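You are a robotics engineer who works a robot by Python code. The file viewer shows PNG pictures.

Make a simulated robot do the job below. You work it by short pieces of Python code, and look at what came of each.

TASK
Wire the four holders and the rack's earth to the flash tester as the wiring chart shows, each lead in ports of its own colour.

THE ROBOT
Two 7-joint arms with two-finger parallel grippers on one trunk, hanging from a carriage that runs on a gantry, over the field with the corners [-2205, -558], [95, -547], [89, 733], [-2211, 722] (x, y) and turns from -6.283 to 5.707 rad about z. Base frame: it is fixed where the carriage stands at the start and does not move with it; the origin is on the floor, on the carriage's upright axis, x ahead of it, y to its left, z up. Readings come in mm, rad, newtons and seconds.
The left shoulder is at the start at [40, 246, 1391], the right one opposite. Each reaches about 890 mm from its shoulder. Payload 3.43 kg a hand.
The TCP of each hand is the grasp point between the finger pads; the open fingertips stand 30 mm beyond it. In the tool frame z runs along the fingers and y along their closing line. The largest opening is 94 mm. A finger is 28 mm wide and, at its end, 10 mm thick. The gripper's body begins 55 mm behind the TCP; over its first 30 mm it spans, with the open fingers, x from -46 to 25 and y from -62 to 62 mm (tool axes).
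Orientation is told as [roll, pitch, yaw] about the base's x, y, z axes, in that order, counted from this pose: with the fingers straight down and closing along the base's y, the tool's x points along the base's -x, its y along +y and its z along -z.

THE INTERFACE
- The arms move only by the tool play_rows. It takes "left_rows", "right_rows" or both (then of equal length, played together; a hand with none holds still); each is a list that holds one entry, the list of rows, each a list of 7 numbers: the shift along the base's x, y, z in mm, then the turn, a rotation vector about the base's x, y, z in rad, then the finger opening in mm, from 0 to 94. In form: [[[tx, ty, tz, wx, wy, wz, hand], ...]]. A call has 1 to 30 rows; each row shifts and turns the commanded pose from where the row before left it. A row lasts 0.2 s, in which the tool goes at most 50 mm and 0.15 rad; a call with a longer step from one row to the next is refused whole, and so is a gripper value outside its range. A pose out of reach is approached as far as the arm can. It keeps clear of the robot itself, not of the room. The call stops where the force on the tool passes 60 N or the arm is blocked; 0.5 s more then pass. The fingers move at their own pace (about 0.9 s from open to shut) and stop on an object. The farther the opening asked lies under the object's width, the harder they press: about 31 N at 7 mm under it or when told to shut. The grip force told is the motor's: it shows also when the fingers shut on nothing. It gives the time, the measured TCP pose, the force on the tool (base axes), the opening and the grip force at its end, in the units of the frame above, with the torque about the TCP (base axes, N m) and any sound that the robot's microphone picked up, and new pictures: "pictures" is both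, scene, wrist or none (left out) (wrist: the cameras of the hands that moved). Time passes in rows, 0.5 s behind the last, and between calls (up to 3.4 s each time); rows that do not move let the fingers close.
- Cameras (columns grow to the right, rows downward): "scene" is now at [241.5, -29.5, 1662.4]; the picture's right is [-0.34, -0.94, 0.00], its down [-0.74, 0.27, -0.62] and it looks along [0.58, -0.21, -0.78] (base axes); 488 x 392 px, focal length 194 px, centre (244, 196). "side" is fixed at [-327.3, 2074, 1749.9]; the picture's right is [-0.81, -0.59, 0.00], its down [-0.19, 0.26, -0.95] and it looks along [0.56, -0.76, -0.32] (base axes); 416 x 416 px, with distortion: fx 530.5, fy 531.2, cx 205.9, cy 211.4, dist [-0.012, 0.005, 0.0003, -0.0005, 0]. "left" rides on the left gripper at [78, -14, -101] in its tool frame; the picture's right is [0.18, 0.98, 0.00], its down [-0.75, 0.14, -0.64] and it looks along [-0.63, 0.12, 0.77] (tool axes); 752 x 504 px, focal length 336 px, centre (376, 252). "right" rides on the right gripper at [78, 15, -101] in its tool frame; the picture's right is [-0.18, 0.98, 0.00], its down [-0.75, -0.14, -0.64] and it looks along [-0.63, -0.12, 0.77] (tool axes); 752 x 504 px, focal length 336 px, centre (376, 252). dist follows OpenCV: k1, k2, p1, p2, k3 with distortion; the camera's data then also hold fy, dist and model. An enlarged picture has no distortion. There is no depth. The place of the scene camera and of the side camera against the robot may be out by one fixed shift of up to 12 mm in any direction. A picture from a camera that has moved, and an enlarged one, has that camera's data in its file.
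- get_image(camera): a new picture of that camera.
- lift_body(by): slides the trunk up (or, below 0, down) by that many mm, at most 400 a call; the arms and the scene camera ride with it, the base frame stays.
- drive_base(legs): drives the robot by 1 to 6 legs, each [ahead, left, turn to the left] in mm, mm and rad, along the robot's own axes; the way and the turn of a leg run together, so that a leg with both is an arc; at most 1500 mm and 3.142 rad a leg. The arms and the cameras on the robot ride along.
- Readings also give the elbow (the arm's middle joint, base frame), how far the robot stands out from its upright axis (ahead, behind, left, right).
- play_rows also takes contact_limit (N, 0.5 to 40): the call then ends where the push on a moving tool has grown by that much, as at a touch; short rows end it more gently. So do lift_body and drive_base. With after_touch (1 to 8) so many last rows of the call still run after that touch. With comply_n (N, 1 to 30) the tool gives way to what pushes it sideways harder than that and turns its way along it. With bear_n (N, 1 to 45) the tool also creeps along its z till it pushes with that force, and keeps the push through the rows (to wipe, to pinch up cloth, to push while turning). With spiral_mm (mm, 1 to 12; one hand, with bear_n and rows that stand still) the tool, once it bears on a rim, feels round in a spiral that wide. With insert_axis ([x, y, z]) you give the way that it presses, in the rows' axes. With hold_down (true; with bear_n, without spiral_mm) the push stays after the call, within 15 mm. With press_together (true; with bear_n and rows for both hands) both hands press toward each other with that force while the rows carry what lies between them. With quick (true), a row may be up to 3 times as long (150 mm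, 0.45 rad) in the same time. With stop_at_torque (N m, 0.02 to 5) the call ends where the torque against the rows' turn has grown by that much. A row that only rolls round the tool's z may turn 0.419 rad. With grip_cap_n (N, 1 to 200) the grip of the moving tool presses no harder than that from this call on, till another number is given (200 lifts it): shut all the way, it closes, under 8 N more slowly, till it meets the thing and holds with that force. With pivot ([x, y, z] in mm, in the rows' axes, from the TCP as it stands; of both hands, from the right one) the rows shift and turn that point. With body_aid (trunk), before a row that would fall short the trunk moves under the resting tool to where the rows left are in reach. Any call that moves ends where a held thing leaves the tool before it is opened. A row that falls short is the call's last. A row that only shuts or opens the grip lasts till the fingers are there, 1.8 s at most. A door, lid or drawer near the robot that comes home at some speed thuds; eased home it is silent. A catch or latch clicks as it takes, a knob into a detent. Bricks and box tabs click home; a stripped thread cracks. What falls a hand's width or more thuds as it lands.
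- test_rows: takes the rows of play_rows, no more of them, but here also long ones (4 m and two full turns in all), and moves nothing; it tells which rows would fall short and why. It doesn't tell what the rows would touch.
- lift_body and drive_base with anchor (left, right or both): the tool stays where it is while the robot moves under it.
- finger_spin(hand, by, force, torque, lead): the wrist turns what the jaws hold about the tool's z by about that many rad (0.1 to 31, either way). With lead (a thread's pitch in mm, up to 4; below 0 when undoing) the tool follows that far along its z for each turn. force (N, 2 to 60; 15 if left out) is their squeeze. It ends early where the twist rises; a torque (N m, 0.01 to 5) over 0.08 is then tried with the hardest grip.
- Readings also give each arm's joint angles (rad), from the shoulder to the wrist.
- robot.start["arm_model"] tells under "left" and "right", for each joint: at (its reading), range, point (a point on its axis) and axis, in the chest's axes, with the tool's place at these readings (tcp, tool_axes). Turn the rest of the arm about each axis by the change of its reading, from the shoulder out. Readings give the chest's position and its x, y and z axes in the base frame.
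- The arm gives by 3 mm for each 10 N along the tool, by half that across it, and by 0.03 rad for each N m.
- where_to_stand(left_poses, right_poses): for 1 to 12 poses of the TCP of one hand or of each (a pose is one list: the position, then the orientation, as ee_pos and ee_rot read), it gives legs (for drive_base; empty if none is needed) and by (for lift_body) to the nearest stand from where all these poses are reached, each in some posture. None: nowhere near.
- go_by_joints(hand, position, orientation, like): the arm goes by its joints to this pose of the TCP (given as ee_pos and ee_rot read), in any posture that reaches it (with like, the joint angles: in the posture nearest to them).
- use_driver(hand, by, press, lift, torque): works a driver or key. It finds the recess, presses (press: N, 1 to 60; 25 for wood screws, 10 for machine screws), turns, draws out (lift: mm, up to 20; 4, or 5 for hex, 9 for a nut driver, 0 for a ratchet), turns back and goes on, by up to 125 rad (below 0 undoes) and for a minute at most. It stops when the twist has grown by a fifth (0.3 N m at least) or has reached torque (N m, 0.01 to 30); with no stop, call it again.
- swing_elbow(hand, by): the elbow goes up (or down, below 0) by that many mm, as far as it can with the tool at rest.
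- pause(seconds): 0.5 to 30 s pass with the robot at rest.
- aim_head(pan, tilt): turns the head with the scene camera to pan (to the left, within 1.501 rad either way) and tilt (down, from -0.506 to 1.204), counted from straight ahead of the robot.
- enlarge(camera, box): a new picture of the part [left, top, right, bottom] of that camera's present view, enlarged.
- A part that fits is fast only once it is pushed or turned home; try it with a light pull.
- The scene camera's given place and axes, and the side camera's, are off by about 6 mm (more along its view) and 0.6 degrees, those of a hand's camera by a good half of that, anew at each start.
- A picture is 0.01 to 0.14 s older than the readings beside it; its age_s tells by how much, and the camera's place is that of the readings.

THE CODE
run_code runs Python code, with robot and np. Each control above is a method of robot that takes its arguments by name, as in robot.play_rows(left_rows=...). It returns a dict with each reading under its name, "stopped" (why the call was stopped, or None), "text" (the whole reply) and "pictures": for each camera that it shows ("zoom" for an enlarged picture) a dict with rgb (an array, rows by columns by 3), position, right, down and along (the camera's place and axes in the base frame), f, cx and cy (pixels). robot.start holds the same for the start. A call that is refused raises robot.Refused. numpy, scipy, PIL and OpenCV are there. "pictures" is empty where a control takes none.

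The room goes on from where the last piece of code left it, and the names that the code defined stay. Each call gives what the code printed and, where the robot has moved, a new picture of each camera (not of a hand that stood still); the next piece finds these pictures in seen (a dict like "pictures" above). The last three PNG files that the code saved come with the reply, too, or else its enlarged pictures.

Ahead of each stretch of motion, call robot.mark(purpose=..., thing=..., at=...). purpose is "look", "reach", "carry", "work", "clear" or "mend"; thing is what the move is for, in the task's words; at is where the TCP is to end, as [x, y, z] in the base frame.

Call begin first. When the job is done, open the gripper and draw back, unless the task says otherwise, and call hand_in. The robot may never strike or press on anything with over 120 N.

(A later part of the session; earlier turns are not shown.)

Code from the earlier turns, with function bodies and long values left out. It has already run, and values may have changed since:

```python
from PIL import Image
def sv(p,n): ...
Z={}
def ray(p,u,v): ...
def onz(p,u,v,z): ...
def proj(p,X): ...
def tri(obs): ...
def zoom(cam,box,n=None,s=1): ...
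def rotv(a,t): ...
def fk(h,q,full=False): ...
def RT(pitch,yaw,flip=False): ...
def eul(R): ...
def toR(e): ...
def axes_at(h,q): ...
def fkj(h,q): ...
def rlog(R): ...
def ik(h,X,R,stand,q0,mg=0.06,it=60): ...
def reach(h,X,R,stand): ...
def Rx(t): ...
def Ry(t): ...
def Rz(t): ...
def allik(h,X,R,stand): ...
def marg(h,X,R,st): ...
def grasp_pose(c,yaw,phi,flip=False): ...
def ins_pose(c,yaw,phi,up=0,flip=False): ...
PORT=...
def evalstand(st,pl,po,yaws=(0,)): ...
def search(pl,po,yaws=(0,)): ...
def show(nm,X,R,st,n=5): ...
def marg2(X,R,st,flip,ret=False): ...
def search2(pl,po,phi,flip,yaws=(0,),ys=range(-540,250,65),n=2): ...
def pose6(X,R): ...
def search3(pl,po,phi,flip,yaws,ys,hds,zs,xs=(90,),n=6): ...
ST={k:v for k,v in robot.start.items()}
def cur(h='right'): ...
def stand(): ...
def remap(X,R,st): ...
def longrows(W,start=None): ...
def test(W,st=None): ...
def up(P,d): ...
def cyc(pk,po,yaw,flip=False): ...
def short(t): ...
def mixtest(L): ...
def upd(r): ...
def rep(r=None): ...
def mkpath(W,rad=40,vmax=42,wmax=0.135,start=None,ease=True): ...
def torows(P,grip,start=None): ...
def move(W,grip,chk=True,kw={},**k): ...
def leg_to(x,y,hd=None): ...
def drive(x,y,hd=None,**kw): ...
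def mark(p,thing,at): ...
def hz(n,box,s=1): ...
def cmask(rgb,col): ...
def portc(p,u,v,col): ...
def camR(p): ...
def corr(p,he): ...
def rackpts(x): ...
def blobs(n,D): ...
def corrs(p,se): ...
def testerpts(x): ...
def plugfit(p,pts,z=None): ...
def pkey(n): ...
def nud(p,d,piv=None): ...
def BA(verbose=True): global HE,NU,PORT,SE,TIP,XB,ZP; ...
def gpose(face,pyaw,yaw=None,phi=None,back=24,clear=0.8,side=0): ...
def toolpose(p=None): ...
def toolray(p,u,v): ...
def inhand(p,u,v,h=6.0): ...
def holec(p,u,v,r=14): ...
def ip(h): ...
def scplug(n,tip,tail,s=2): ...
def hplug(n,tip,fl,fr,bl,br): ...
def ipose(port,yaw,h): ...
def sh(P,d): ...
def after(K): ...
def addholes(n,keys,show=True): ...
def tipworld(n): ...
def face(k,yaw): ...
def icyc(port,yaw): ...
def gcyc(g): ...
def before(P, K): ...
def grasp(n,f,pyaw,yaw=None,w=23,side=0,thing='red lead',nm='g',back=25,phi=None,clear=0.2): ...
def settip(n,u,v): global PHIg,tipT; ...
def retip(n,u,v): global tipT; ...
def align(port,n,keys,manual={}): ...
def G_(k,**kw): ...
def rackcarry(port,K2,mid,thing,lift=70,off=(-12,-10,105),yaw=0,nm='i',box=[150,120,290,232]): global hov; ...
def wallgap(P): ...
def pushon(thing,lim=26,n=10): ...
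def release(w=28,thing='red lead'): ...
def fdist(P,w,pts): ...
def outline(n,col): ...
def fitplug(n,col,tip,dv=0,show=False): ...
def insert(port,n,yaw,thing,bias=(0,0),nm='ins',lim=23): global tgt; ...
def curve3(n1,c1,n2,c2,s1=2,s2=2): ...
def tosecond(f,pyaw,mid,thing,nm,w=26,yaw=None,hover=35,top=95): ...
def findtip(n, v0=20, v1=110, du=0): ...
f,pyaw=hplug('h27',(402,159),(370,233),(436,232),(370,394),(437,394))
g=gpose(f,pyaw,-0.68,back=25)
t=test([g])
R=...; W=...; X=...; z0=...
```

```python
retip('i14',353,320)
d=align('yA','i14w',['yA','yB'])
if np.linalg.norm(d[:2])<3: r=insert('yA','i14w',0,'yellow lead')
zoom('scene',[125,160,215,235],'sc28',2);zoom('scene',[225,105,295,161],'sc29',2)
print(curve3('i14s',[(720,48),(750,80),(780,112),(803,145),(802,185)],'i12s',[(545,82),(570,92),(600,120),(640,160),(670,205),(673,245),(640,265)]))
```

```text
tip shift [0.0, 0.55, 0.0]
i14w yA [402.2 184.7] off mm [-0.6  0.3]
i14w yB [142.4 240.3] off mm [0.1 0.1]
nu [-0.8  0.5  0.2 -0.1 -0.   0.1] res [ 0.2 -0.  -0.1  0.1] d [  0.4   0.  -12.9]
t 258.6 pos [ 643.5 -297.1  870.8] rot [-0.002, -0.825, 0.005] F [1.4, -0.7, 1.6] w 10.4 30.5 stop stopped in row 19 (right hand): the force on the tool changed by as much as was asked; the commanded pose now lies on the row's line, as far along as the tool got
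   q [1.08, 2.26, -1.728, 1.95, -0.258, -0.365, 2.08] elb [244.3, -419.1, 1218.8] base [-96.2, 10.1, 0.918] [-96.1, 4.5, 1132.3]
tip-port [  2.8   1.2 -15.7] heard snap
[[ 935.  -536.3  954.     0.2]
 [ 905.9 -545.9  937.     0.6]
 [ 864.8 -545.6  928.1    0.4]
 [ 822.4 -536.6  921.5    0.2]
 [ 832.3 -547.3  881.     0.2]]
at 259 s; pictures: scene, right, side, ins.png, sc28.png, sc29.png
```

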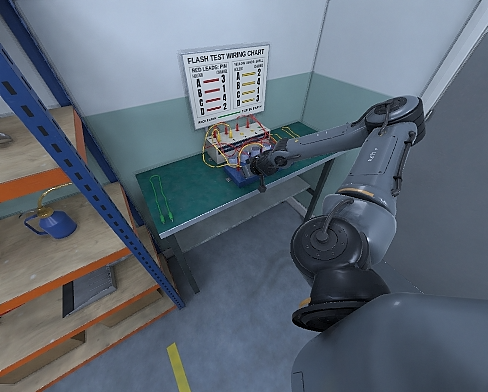

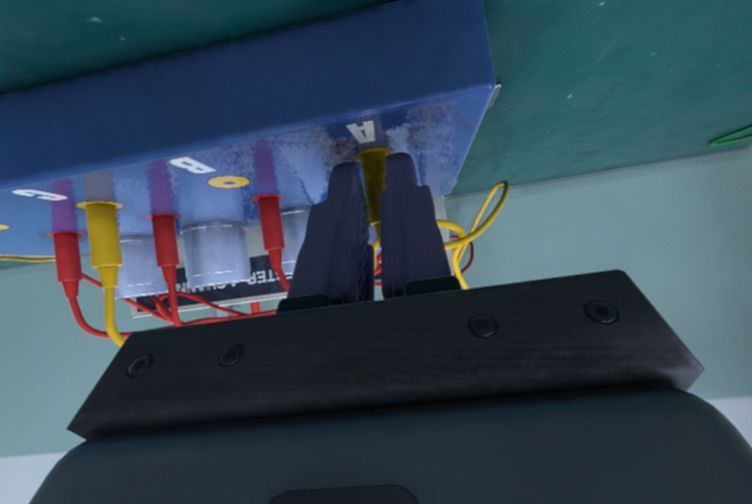

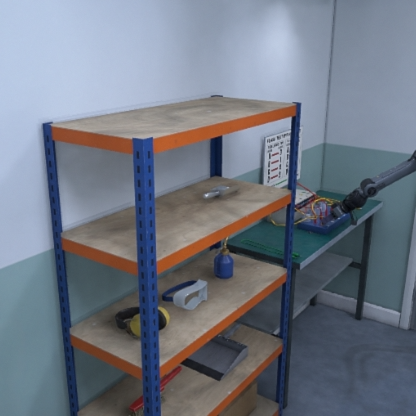

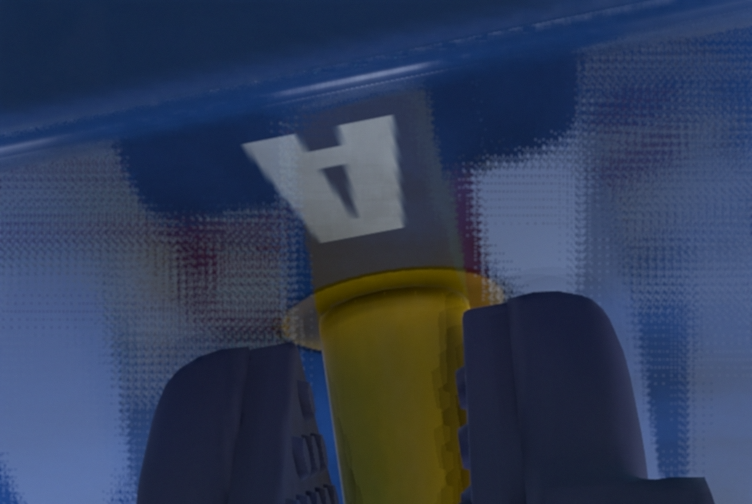

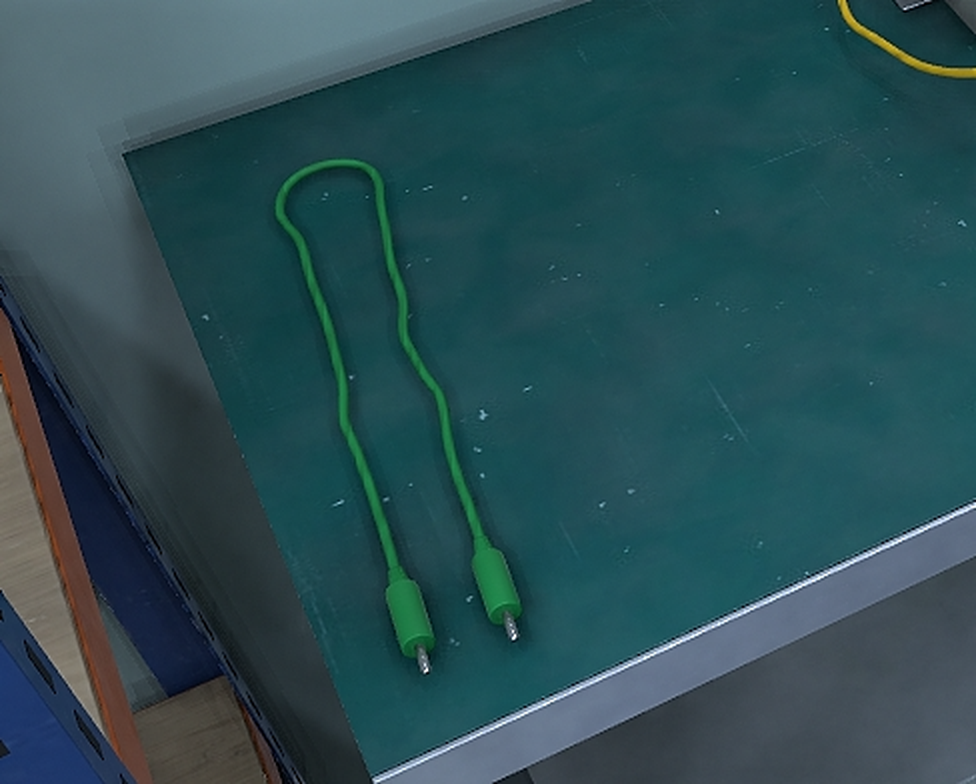

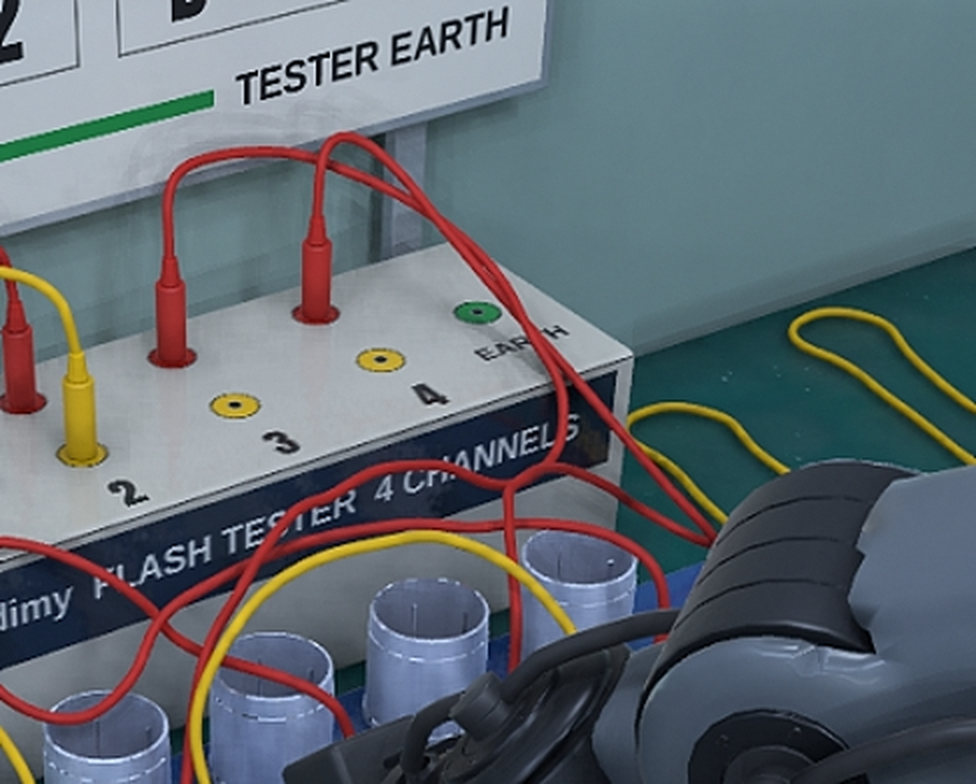

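```python
z0=stand()[2];K=[60,-330,z0,0.9];ga=G_('Y3a');hv=up(ga,130);pre=before(hv,K)
release(24,'yellow lead');X,R=cur();ret=(X-45*R[:,2]+[0,0,25],R)
mid=(np.array([570,-300,965.]),RT(-0.1,-0.1))
t=mixtest([(p,stand()) for p in (ret,mid,pre)]+[(p,K) for p in [ga,up(ga,70)]+icyc('y4',0)]);print(t,pre[0])
if t=='ok':
    mark('reach','yellow lead',ga[0])
    r=move([ret,mid,pre],25,rad=35)
    r=drive(K[0],K[1],K[3])
    zoom('scene',[150,130,290,243],'sc30',2);Z['H1']=robot.get_image(camera='right')['pictures']['right']
```

```text
ok [ 531.5 -291.6  962.5]
t 262.7 pos [ 531.9 -290.7  963.2] rot [0.009, 0.768, -0.173] F [0.4, -0.9, -0.3] w 24.6 0.1 stop None
   q [-0.679, 2.293, -0.925, 1.269, -0.988, 1.656, 2.005] elb [423.2, -161.0, 1277.2] base [-96.3, 10.1, 0.918] [-97.2, 5.1, 1131.6]
    {"right joints allow a turn about the tool's z of": [0.524, -6.283]}
t 265.1 pos [ 683.5 -642.2  962.5] rot [0.009, 0.768, -0.194] F [-0.4, -0.4, 0.3] w 24.6 0.1 stop None
   q [-0.674, 2.293, -0.923, 1.272, -0.991, 1.653, 2.005] elb [579.9, -513.4, 1280.0] base [59.3, -337.1, 0.902] [60.9, -334.4, 1131.3]
at 265 s; pictures: scene, right, left, side, sc30.png
```

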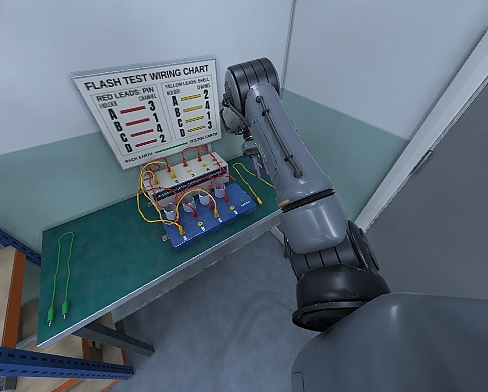

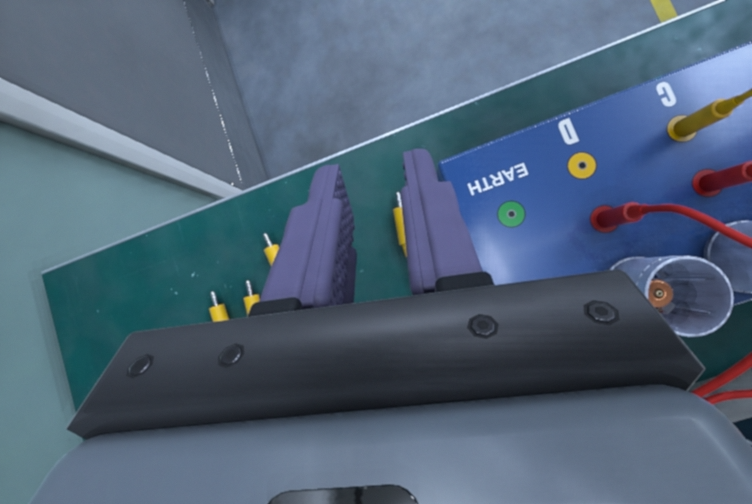

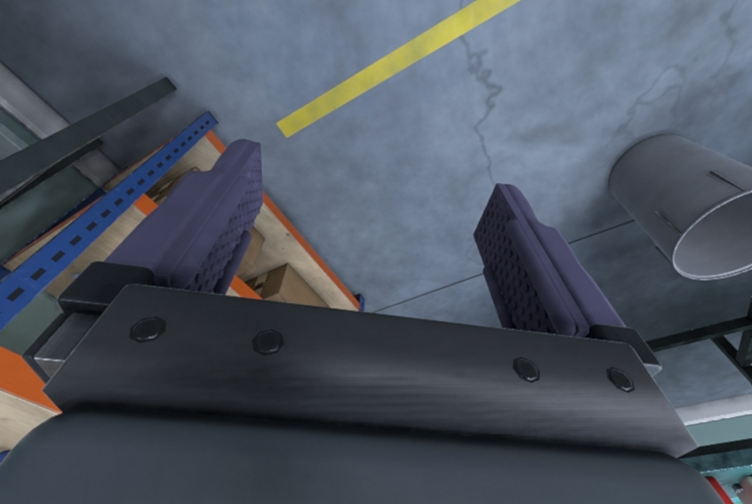

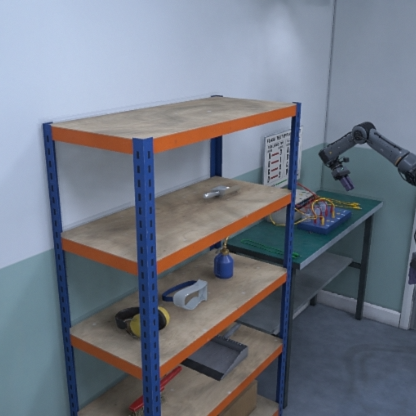

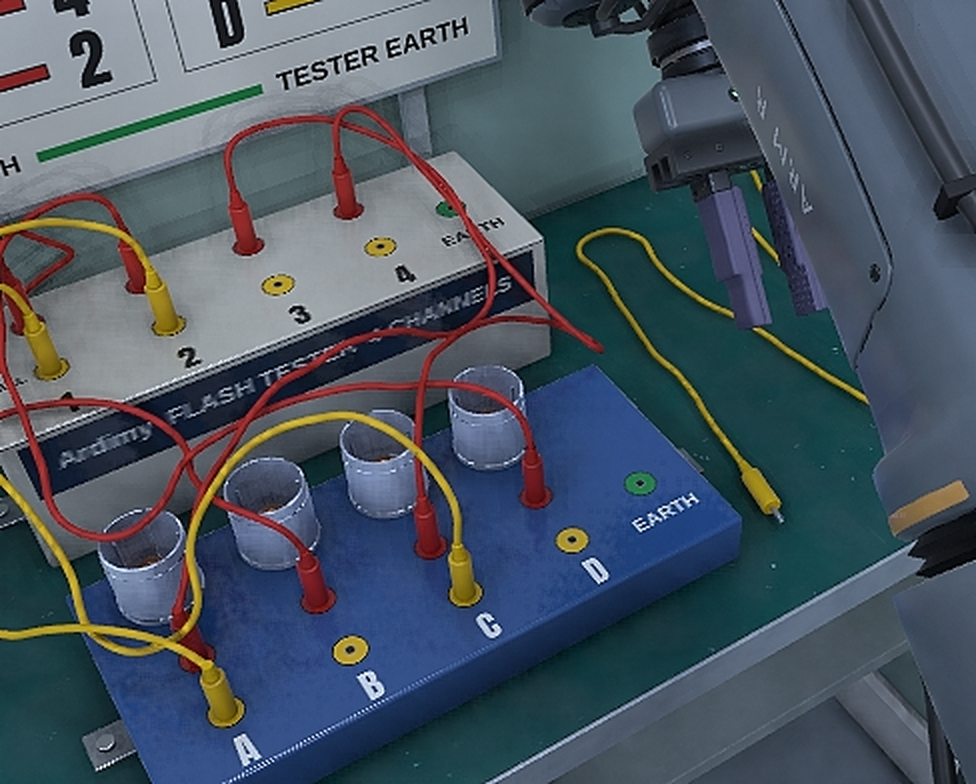

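```python
print(curve3('sc30',[(380,120),(410,155),(445,195),(470,230),(490,265),(485,305),(450,332)],'sc29',[(318,215),(322,150),(345,135),(380,155),(415,200),(465,255),(510,300),(545,355),(562,400),(550,460),(505,485),(440,470)]))
print(curve3('sc30',[(500,262),(550,305),(600,348)],'sc29',[(510,310),(560,365),(620,430),(680,490),(715,530)]))
f,pyaw=scplug('sc30',(784,522),(751,475));print(f,pyaw)
g=gpose(f,pyaw,back=25);mark('reach','yellow lead',g[0])
r=move([up(g,35)],24);hz('h29',[270,100,490,270]);
```

```text
[[ 938.6 -532.7  956.6    0. ]
 [ 916.2 -540.1  940.7    0.2]
 [ 885.3 -546.5  926.7    0.4]
 [ 858.6 -548.6  915.6    0.2]
 [ 841.8 -551.7  898.1    0.2]
 [ 877.3 -561.9  837.2    0. ]
 [ 820.2 -510.3  878.7    0. ]]
[[ 837.4 -556.6  901.     0.2]
 [ 813.7 -576.6  874.4    0.4]
 [ 790.  -597.6  846.2    1. ]]
[ 647.  -631.   806.5] -0.15738217909567015
t 266.4 pos [ 681.  -637.5  867.1] rot [-0.001, 0.765, -0.156] F [-0.4, -0.1, 0.6] w 24.6 0.0 stop None
   q [-0.759, 2.107, -0.672, 1.22, -1.007, 1.436, 2.108] elb [591.6, -546.3, 1228.5] base [59.6, -337.6, 0.902] [60.9, -336.1, 1131.3]
    {"right joints allow a turn about the tool's z of": [1.222, -6.283]}
at 266 s; pictures: scene, right, side, h29.png
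```

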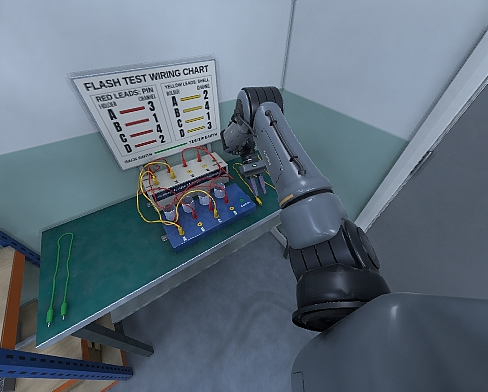

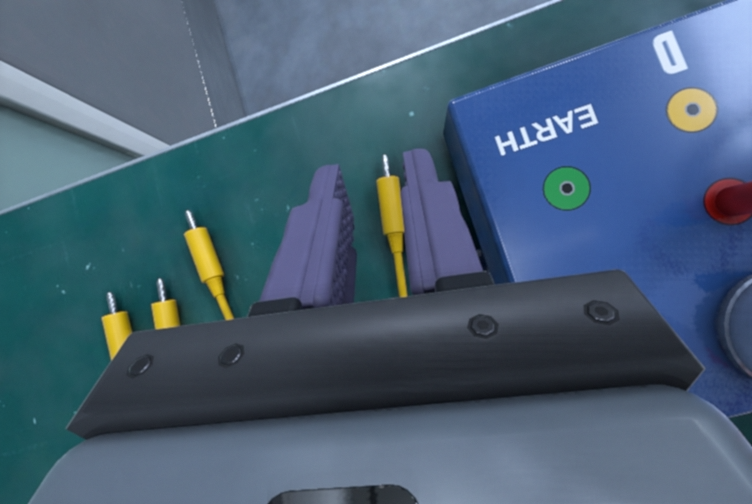

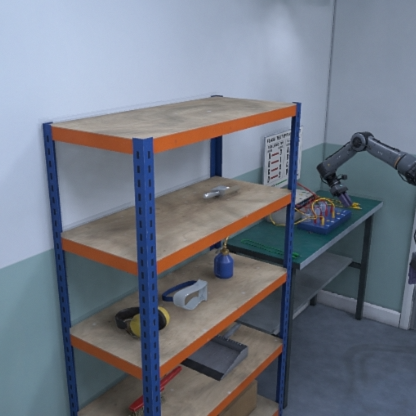

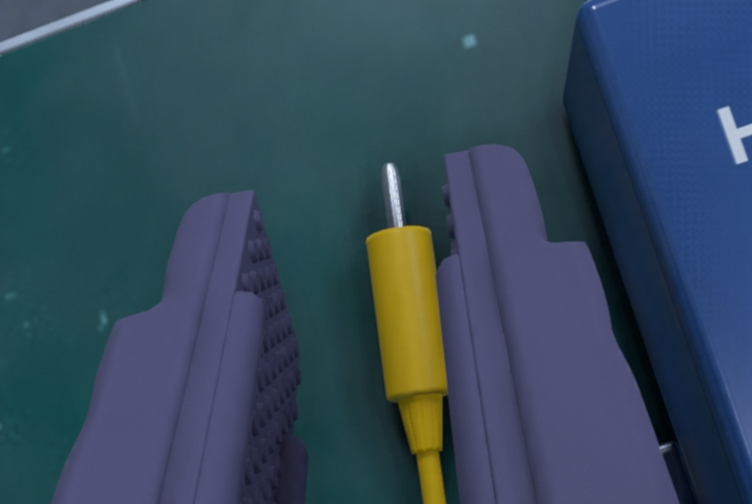

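```python
f,pyaw=hplug('h29',(389,162),(366,239),(431,231),(386,398),(448,391))
grasp('h29',f,pyaw,w=23,side=-0.5,nm='h30',clear=0.3,thing='yellow lead');
if 9<ST['right_gripper_width']<12.5:
    settip('h30',*findtip('h30'))
    X,R=cur();hov=ipose(PORT['y4'],0,14)
    W=[(X+[5,-15,70],R),(np.array([790,-680,1000.]),RT(0.1,-0.05)),sh(hov,[0,-55,95]),sh(hov,[0,0,55]),hov]
    t=test(W+[up(hov,-42)]);print(t)
    if 'every' in t:
        mark('carry','yellow lead',up(hov,-28)[0])
        r=move(W,0,rad=30,vmax=38)
        hz('i15',[300,30,450,180]);hz('i15w',[150,0,550,268]);zoom('scene',[160,125,300,238],'sc31',2)
```

```text
pin 13.9 body 29.7 dia 12.1 yaw -0.183 [ 646.8 -630.9  806.5]
t 268.5 pos [ 683.5 -637.6  832.2] rot [0.002, 0.766, -0.181] F [0.1, -0.7, 0.4] w 22.6 0.1 stop None
   q [-0.85, 2.039, -0.565, 1.168, -0.972, 1.407, 2.173] elb [599.0, -554.0, 1203.6] base [59.6, -337.6, 0.902] [60.8, -336.1, 1131.3]
    {"right joints allow a turn about the tool's z of": [1.222, -6.283]}
corner [ 673.  -635.6  800.9]
t 269.2 pos [ 683.5 -637.6  832.1] rot [0.002, 0.766, -0.181] F [-0.9, 0.0, 0.2] w 10.3 31.0 stop None
   q [-0.85, 2.039, -0.565, 1.168, -0.972, 1.407, 2.173] elb [599.0, -554.0, 1203.6] base [59.6, -337.6, 0.902] [60.8, -336.1, 1131.3]
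    {'left_mean force': [0.02, 0.12, 0.33], 'right_mean force': [-0.23, 0.15, -0.11], "right joints allow a turn about the tool's z of": [1.222, -6.283]}
corner [ 672.2 -635.7  801.2]
tipT [18.3  0.5 53.8] h 5.3 phi 0.766
every row is in reach
t 273.3 pos [ 866.2 -503.   964.3] rot [0.007, -0.8, -0.007] F [-0.7, -0.5, 0.1] w 10.2 30.6 stop None
   q [0.443, 2.098, -0.855, 1.887, -0.648, -0.326, 2.548] elb [490.4, -680.8, 1275.7] base [59.6, -337.6, 0.902] [60.8, -336.1, 1130.9]
    {"right joints allow a turn about the tool's z of": [0.524, -5.934]}
at 274 s; pictures: scene, right, side, i15.png, i15w.png, sc31.png
```

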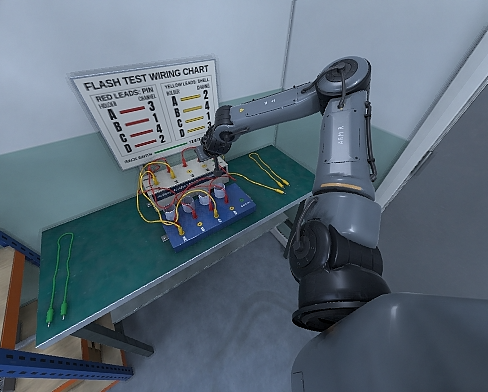

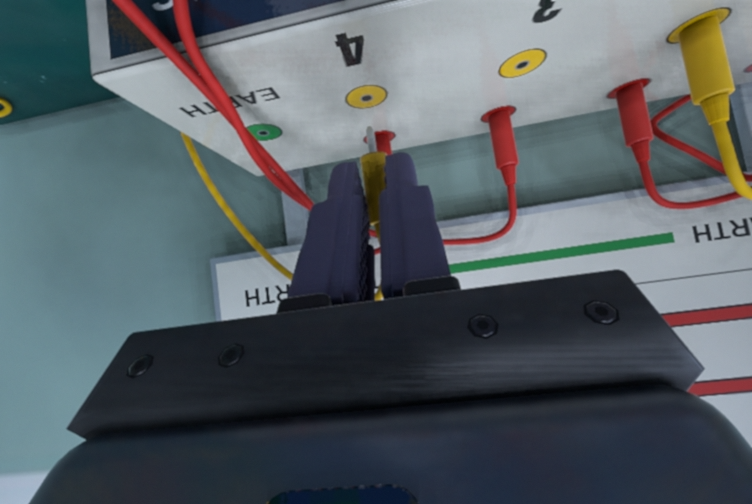

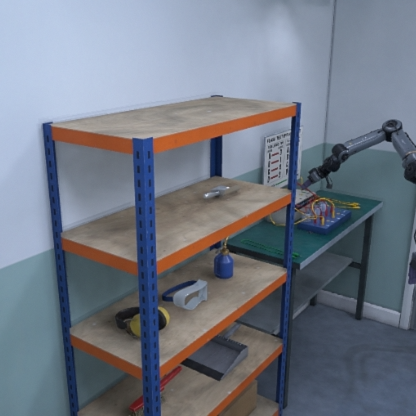

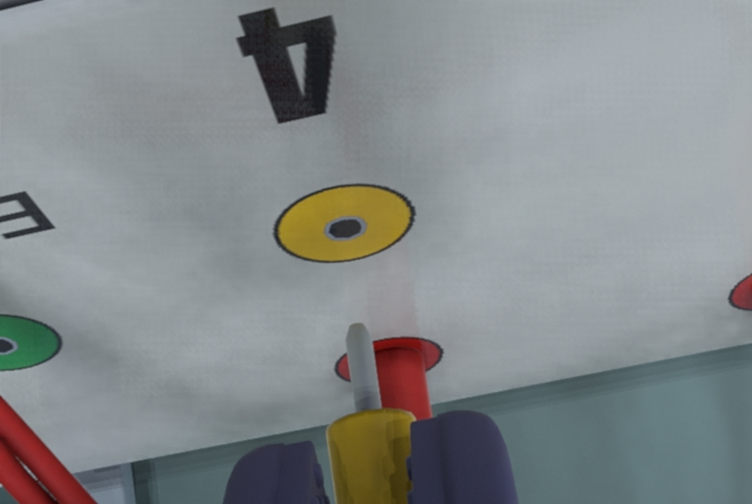

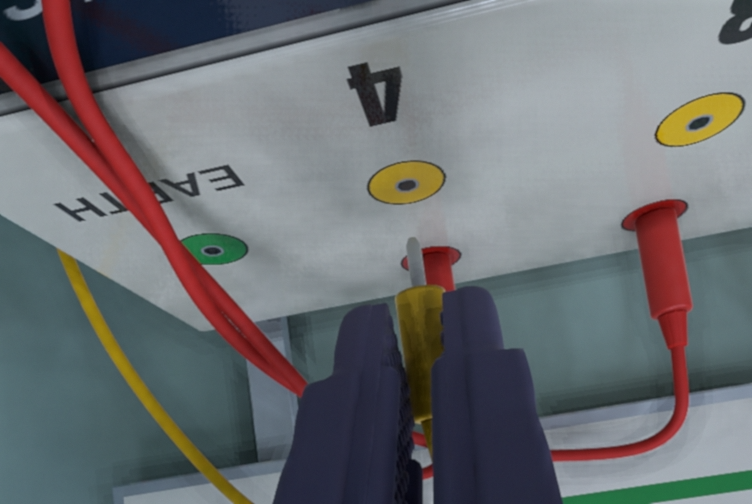

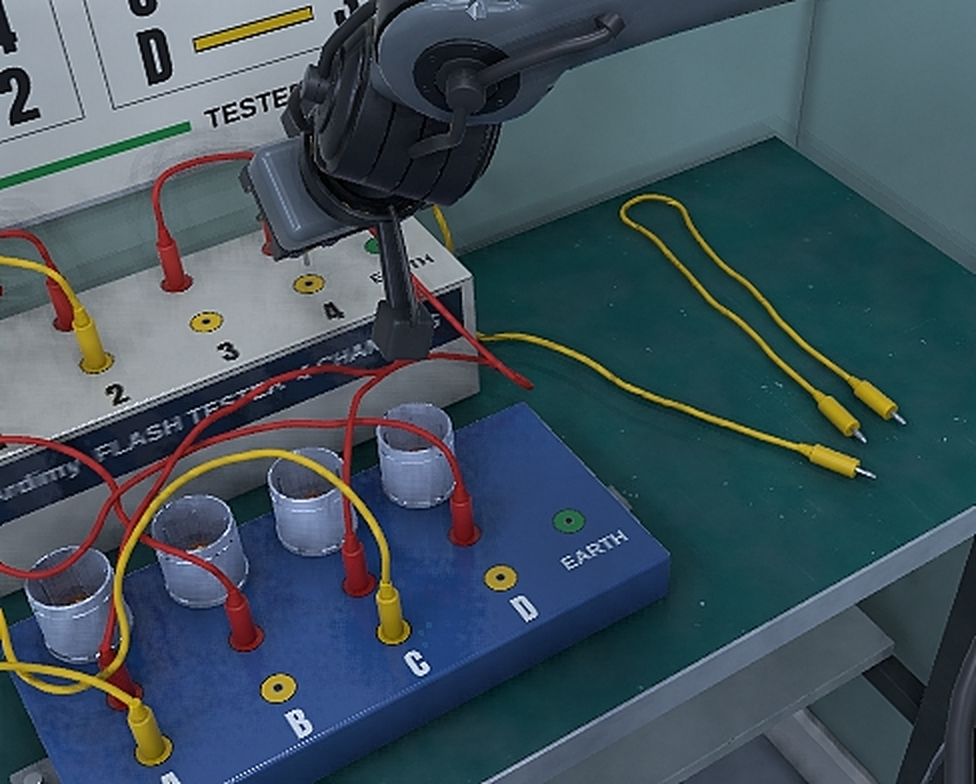

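```python
retip('i15',358,323)
d=align('y4','i15w',['y4','y3'])
if np.linalg.norm(d[:2])<3: r=insert('y4','i15w',0,'yellow lead');zoom('scene',[220,145,305,213],'sc32',2)
```

```text
tip shift [0.01, -0.23, 0.01]
i15w y4 [406.6 183.9] off mm [1.4 1. ]
i15w y3 [698.6 121.5] off mm [0.9 1.2]
nu [-1.  -0.8 -0.4 -0.5  1.1 -0.5] res [-0.1  0.   0.  -0. ] d [  0.3   0.2 -13.5]
t 278.8 pos [ 865.5 -501.6  935.6] rot [-0.006, -0.823, 0.003] F [1.1, -0.1, 0.6] w 10.2 31.0 stop stopped in row 20 (right hand): the force on the tool changed by as much as was asked; the commanded pose now lies on the row's line, as far along as the tool got
   q [0.436, 2.053, -0.909, 1.892, -0.586, -0.407, 2.527] elb [500.3, -681.8, 1262.4] base [59.7, -337.6, 0.902] [62.1, -335.5, 1130.3]
tip-port [  0.1   0.7 -14.6] heard snap
at 279 s; pictures: scene, right, side, ins.png, sc32.png
```

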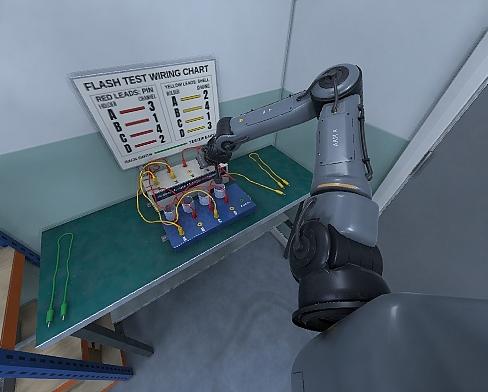

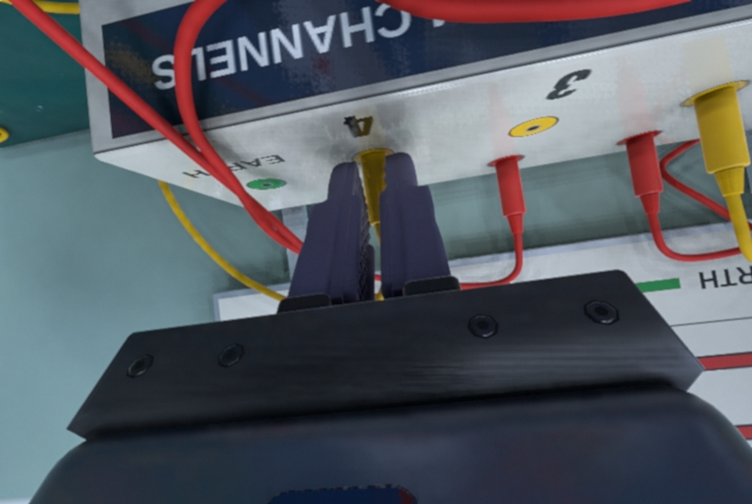

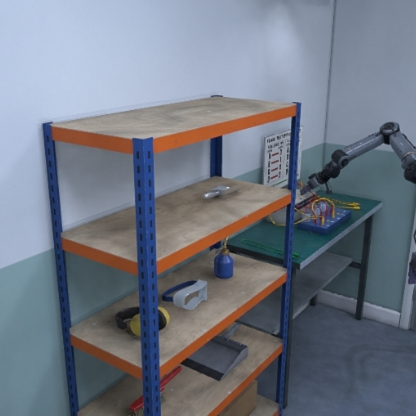

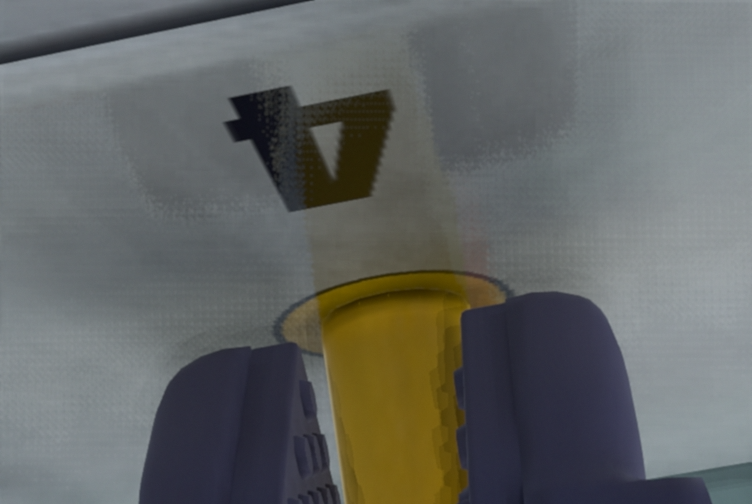

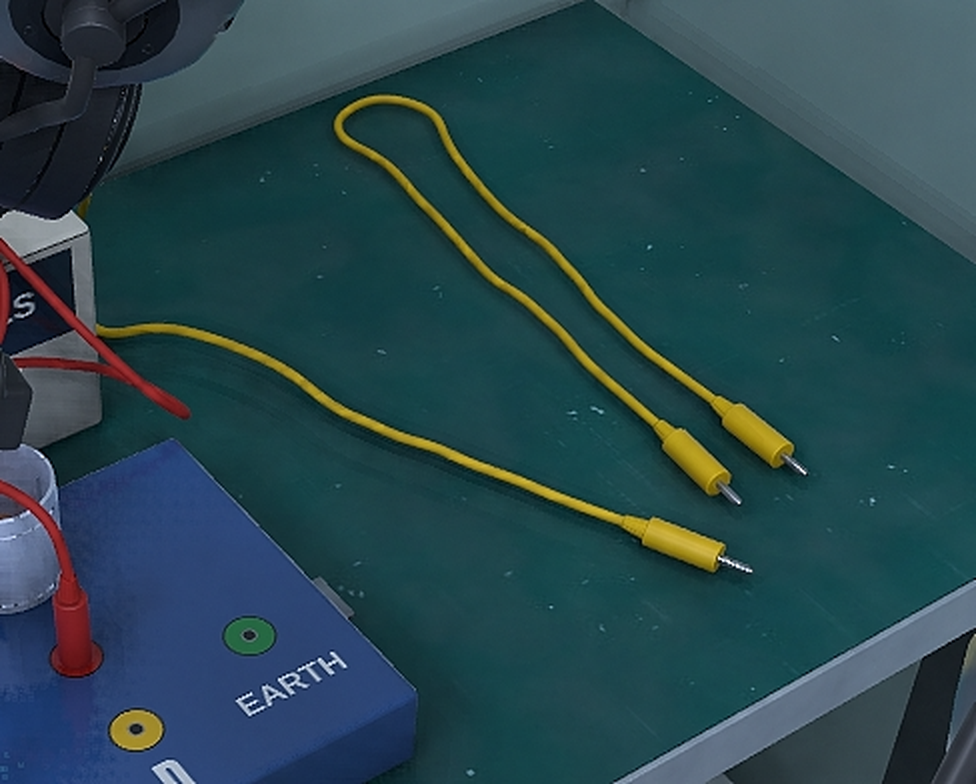

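```python
import inspect
print(cur(),stand())
```

```text
(array([ 865.5, -501.6,  935.6]), array([[-0.7,  0. ,  0.7],
       [-0. ,  1. , -0. ],
       [-0.7, -0. , -0.7]])) [62.1, -335.5, 1130.3, 0.902]
at 279 s; pictures: none, as the robot has not moved
```

```python
p=robot.get_image(camera='scene')['pictures']['scene']
Image.fromarray(p['rgb']).resize((976,784),Image.LANCZOS).save('s0.png')
print(Z['sc32']['rgb'].shape,Z['sc32']['f'],Z['sc32']['cx'],Z['sc32']['cy'],Z['sc32']['position'],p['position'])
Image.fromarray(Z['sc32']['rgb']).resize((Z['sc32']['rgb'].shape[1]*2,Z['sc32']['rgb'].shape[0]*2),Image.LANCZOS).save('old32.png')
p=robot.get_image(camera='right')['pictures']['right']
Image.fromarray(p['rgb']).save('r0.png')
print(PORT)
```

```text
(392, 488, 3) 1111.7 137.8 293.6 [ 237.9 -263.4 1410.8] [ 237.9 -263.4 1410.8]
{'rA': array([ 707.9, -299.4,  835. ]), 'yA': array([ 667.8, -299.6,  835. ]), 'rB': array([ 708.2, -367.5,  835. ]), 'yB': array([ 668.1, -367.7,  835. ]), 'rC': array([ 708.4, -435.6,  835. ]), 'yC': array([ 668.4, -435.8,  835. ]), 'rD': array([ 708.7, -503.7,  835. ]), 'yD': array([ 668.6, -503.9,  835. ]), 'gE': array([ 683.8, -559.8,  835. ]), 'r1': array([ 937.2, -298.3,  899.3]), 'y1': array([ 891. , -298.5,  899.3]), 'r2': array([ 937.5, -366.4,  899.3]), 'y2': array([ 891.3, -366.5,  899.3]), 'r3': array([ 937.7, -434.4,  899.3]), 'y3': array([ 891.6, -434.6,  899.3]), 'r4': array([ 938. , -502.5,  899.3]), 'y4': array([ 891.9, -502.7,  899.3]), 'gT': array([ 904. , -558.7,  899.3])}
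at 279 s; pictures: s0.png, old32.png, r0.png
```

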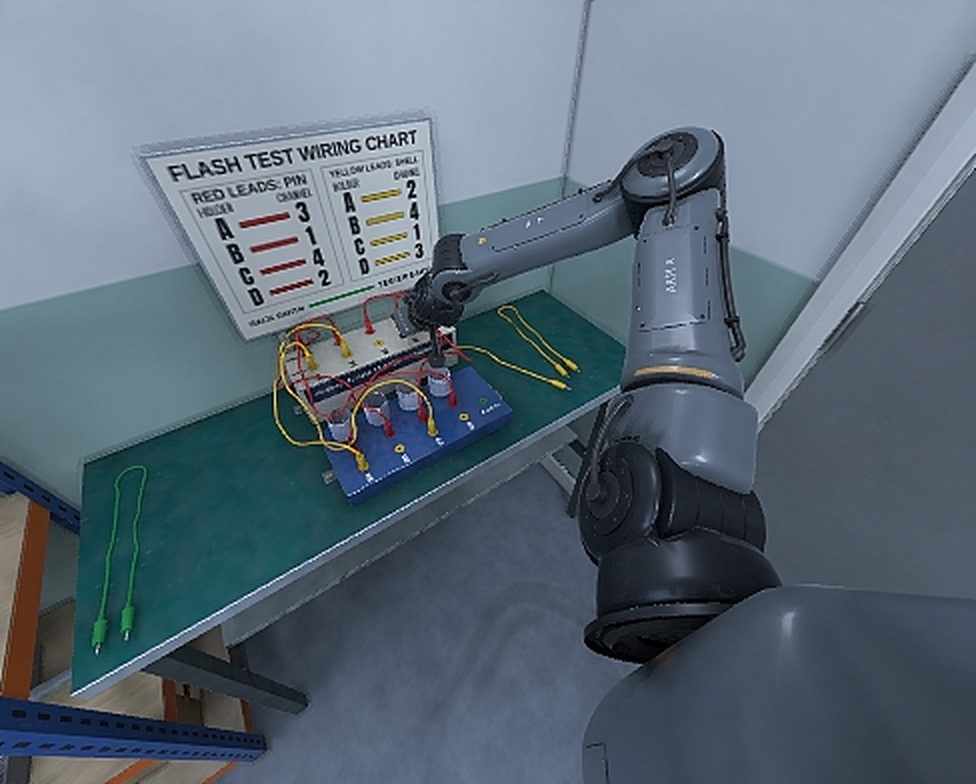

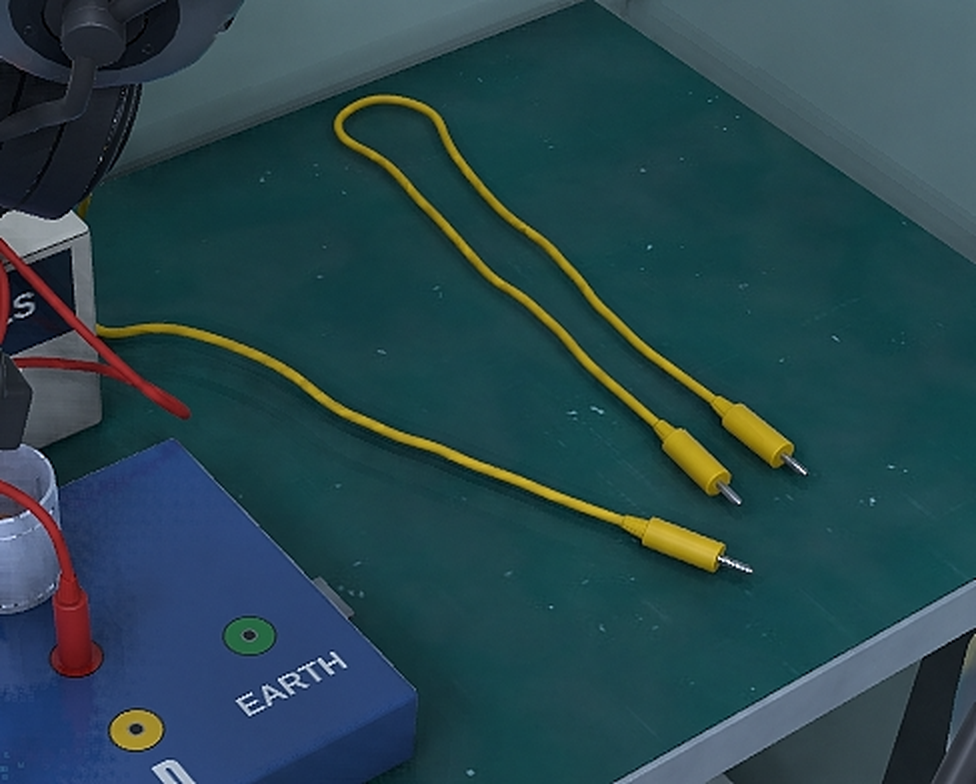

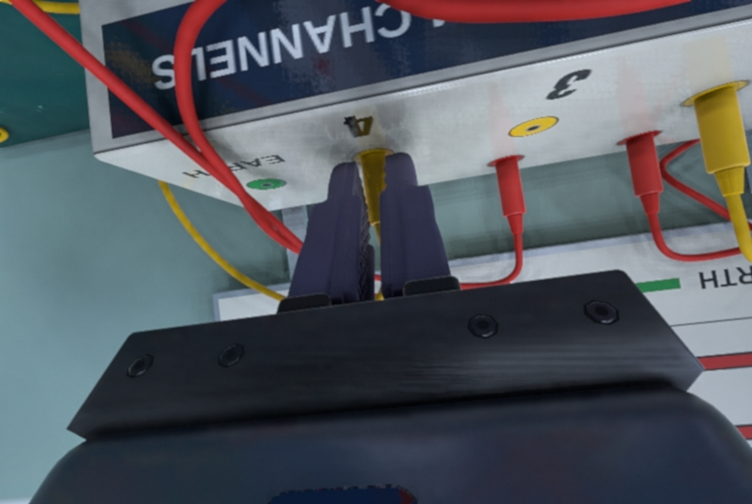

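```python
zoom('scene',[220,143,305,211],'sc33',2)
f,pyaw=scplug('sc32',(753,571),(646,531));print(f,pyaw)
g=gpose(f,pyaw,back=25)
X,R=cur()
W=[(X-42*R[:,2]+[0,0,42],R),(np.array([770,-620,1020.]),RT(0,0.25)),up(g,95),up(g,35),g]
print(test(W))
print(ST['right_joint_pos'] if 'right_joint_pos' in ST else [k for k in ST])
```

```text
[ 641.5 -747.9  806.5] 0.4678374251259644
every row is in reach
['stopped', 'text', 'clock', 'left_ee_pos', 'left_ee_rot', 'left_contact_force', 'left_wrist_torque', 'left_gripper_width', 'left_gripper_force', 'left_joint angles', 'left_elbow', 'right_ee_pos', 'right_ee_rot', 'right_contact_force', 'right_wrist_torque', 'right_gripper_width', 'right_gripper_force', 'right_joint angles', 'right_elbow', 'trunk travel left (down, up)', 'robot x, y, heading', 'stands out', 'chest position', 'chest axes', 'head pan, tilt', 'pictures', 'arm_model', "right joints allow a turn about the tool's z of", 'stopped in row 18 (right hand)', 'left_mean force', 'right_mean force', 'stopped in row 16 (right hand)', 'heard', 'stopped in row 10 (right hand)', 'stopped in row 19 (right hand)', 'stopped in row 17 (right hand)', 'stopped in row 20 (right hand)']
at 279 s; pictures: scene, side, sc33.png
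```

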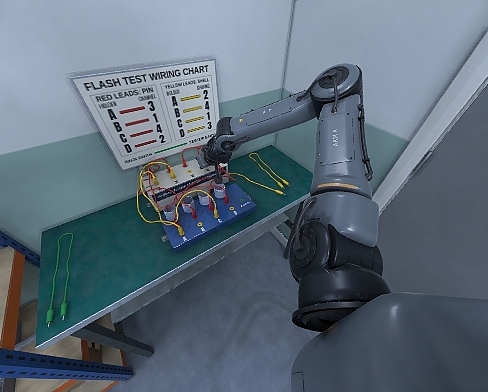

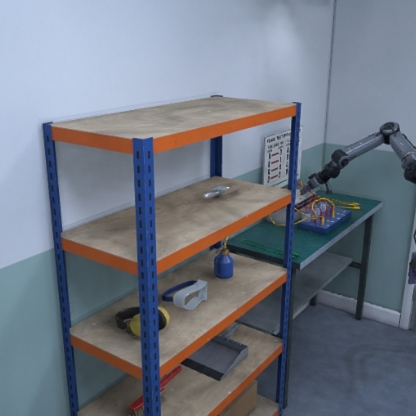

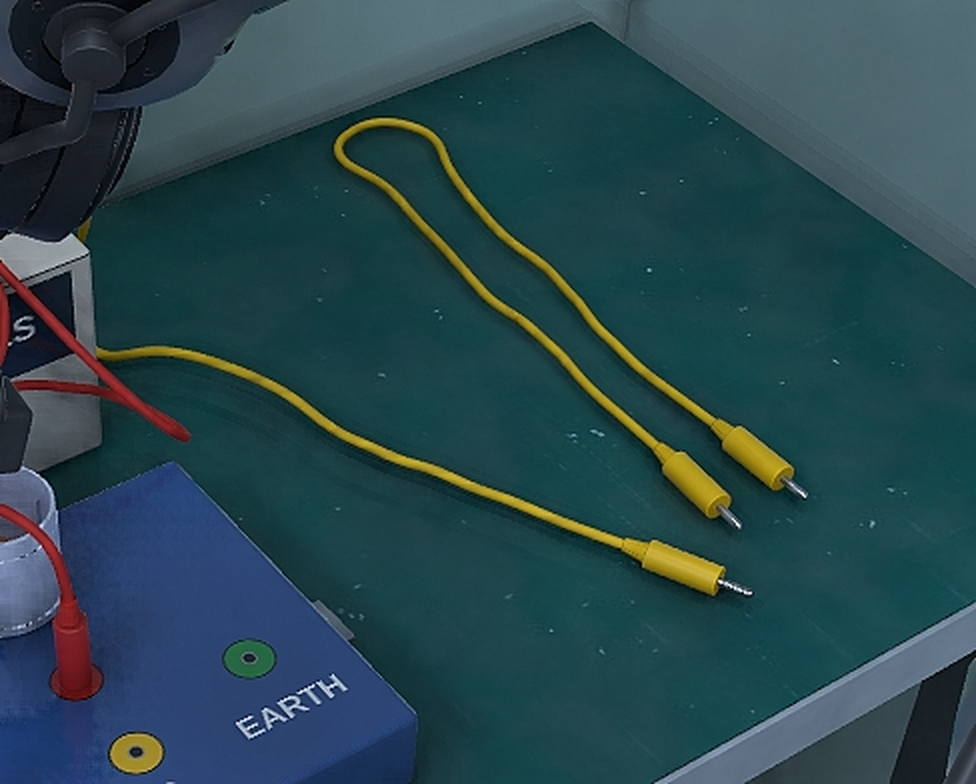

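```python
f,pyaw=scplug('sc33',(753,594),(646,554));print(f,pyaw)
g=gpose(f,pyaw,back=25);print(g[0],wallgap(g),wallgap(up(g,95)))
print(ST['right_joint angles'],ST['right_elbow'])
print(g[0]-190*g[1][:,2], g[0]-300*g[1][:,2])
```

```text
[ 641.5 -747.9  806.5] 0.4678374251259644
[ 673.4 -731.8  832.5] (np.float64(-777.9740302810026), np.float64(-727.2361613644031)) (np.float64(-777.9740302810026), np.float64(-727.2361613644031))
[0.436, 2.053, -0.909, 1.892, -0.586, -0.407, 2.527] [500.3, -681.8, 1262.4]
[ 791.2 -672.2  969.2] [ 859.4 -637.8 1048.3]
at 279 s; pictures: none, as the robot has not moved
```

```python
tosecond(f,pyaw,[(np.array([770,-620,1020.]),RT(0,0.25))],'yellow lead B-4','h1')
```

```text
[ 641.5 -747.9  806.5] 0.4678374251259644
every row is in reach
t 283.2 pos [ 672.6 -731.7  866.7] rot [0.002, 0.771, 0.466] F [0.5, -0.4, -0.5] w 26.3 0.2 stop None
   q [-0.782, 2.143, -0.752, 1.29, -1.045, 1.051, 1.56] elb [594.8, -537.0, 1229.9] base [59.6, -337.6, 0.902] [62.1, -336.4, 1129.2]
    {"right joints allow a turn about the tool's z of": [1.571, -5.585]}
at 283 s; pictures: scene, right, side, h1.png
```

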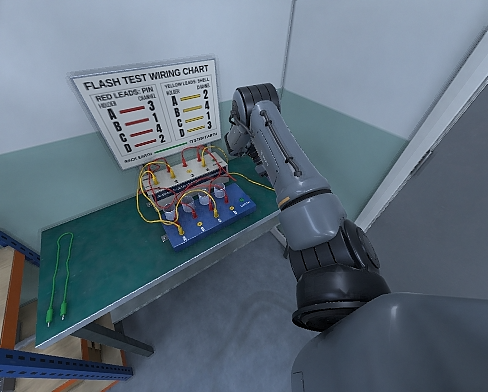

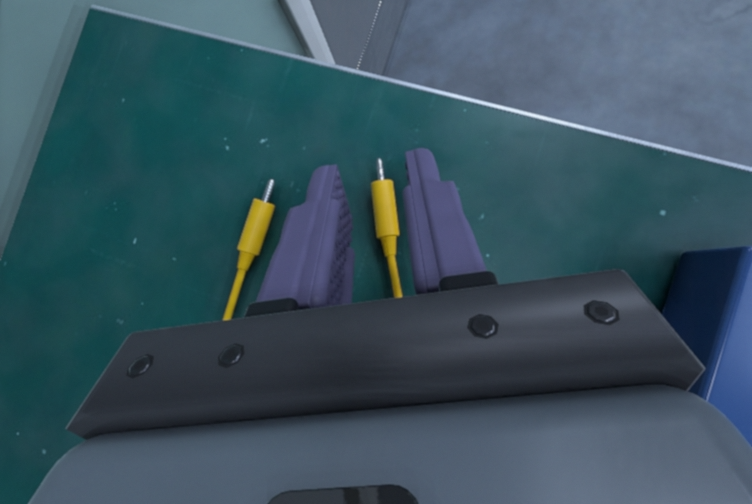

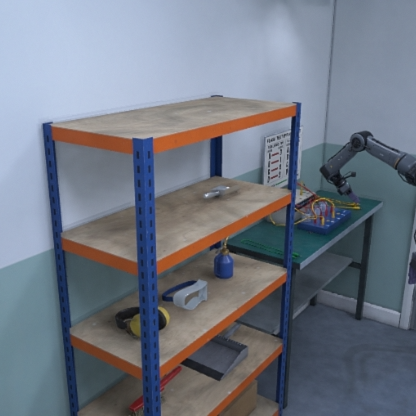

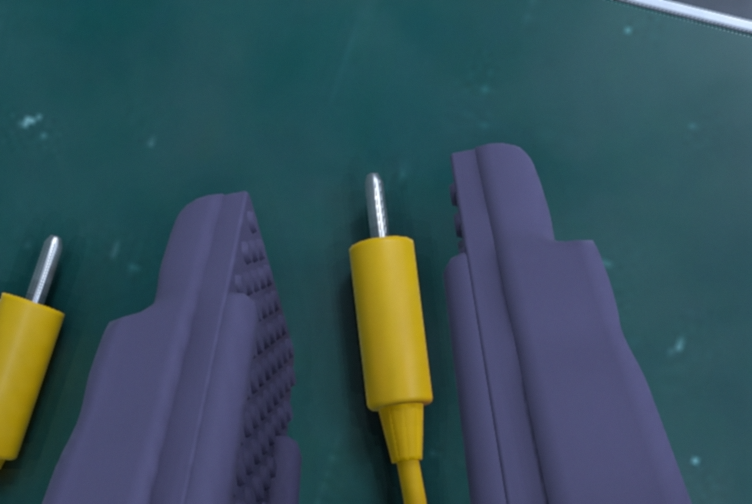

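```python
f,pyaw=hplug('h1',(373,172),(349,248),(413,240),(367,408),(433,400))
grasp('h1',f,pyaw,w=23,nm='g',clear=0.3,thing='yellow lead B-4')
print(findtip('g'))
```

```text
pin 13.7 body 29.9 dia 11.9 yaw 0.439 [ 642.3 -748.3  806.5]
t 285.1 pos [ 675.9 -731.9  833.9] rot [0.004, 0.766, 0.445] F [0.1, -0.5, -0.2] w 23.3 0.0 stop None
   q [-0.902, 2.082, -0.648, 1.216, -1.021, 1.058, 1.602] elb [601.9, -543.3, 1203.8] base [59.6, -337.6, 0.902] [62.2, -336.4, 1129.2]
    {"right joints allow a turn about the tool's z of": [1.571, -5.585]}
corner [ 666.2 -736.4  802.6]
t 285.8 pos [ 675.5 -732.3  833.8] rot [0.004, 0.766, 0.445] F [-1.3, -1.1, 0.5] w 10.6 31.2 stop None
   q [-0.901, 2.082, -0.649, 1.216, -1.021, 1.056, 1.6] elb [601.9, -543.3, 1203.8] base [59.6, -337.6, 0.902] [62.1, -336.4, 1129.2]
    {'left_mean force': [0.25, -0.11, -0.1], 'right_mean force': [0.01, 0.15, 0.08], "right joints allow a turn about the tool's z of": [1.571, -5.585]}
corner [ 665.7 -737.1  802.5]
(np.float64(360.3448275862069), np.int64(56))
at 286 s; pictures: scene, right, side, g.png
```

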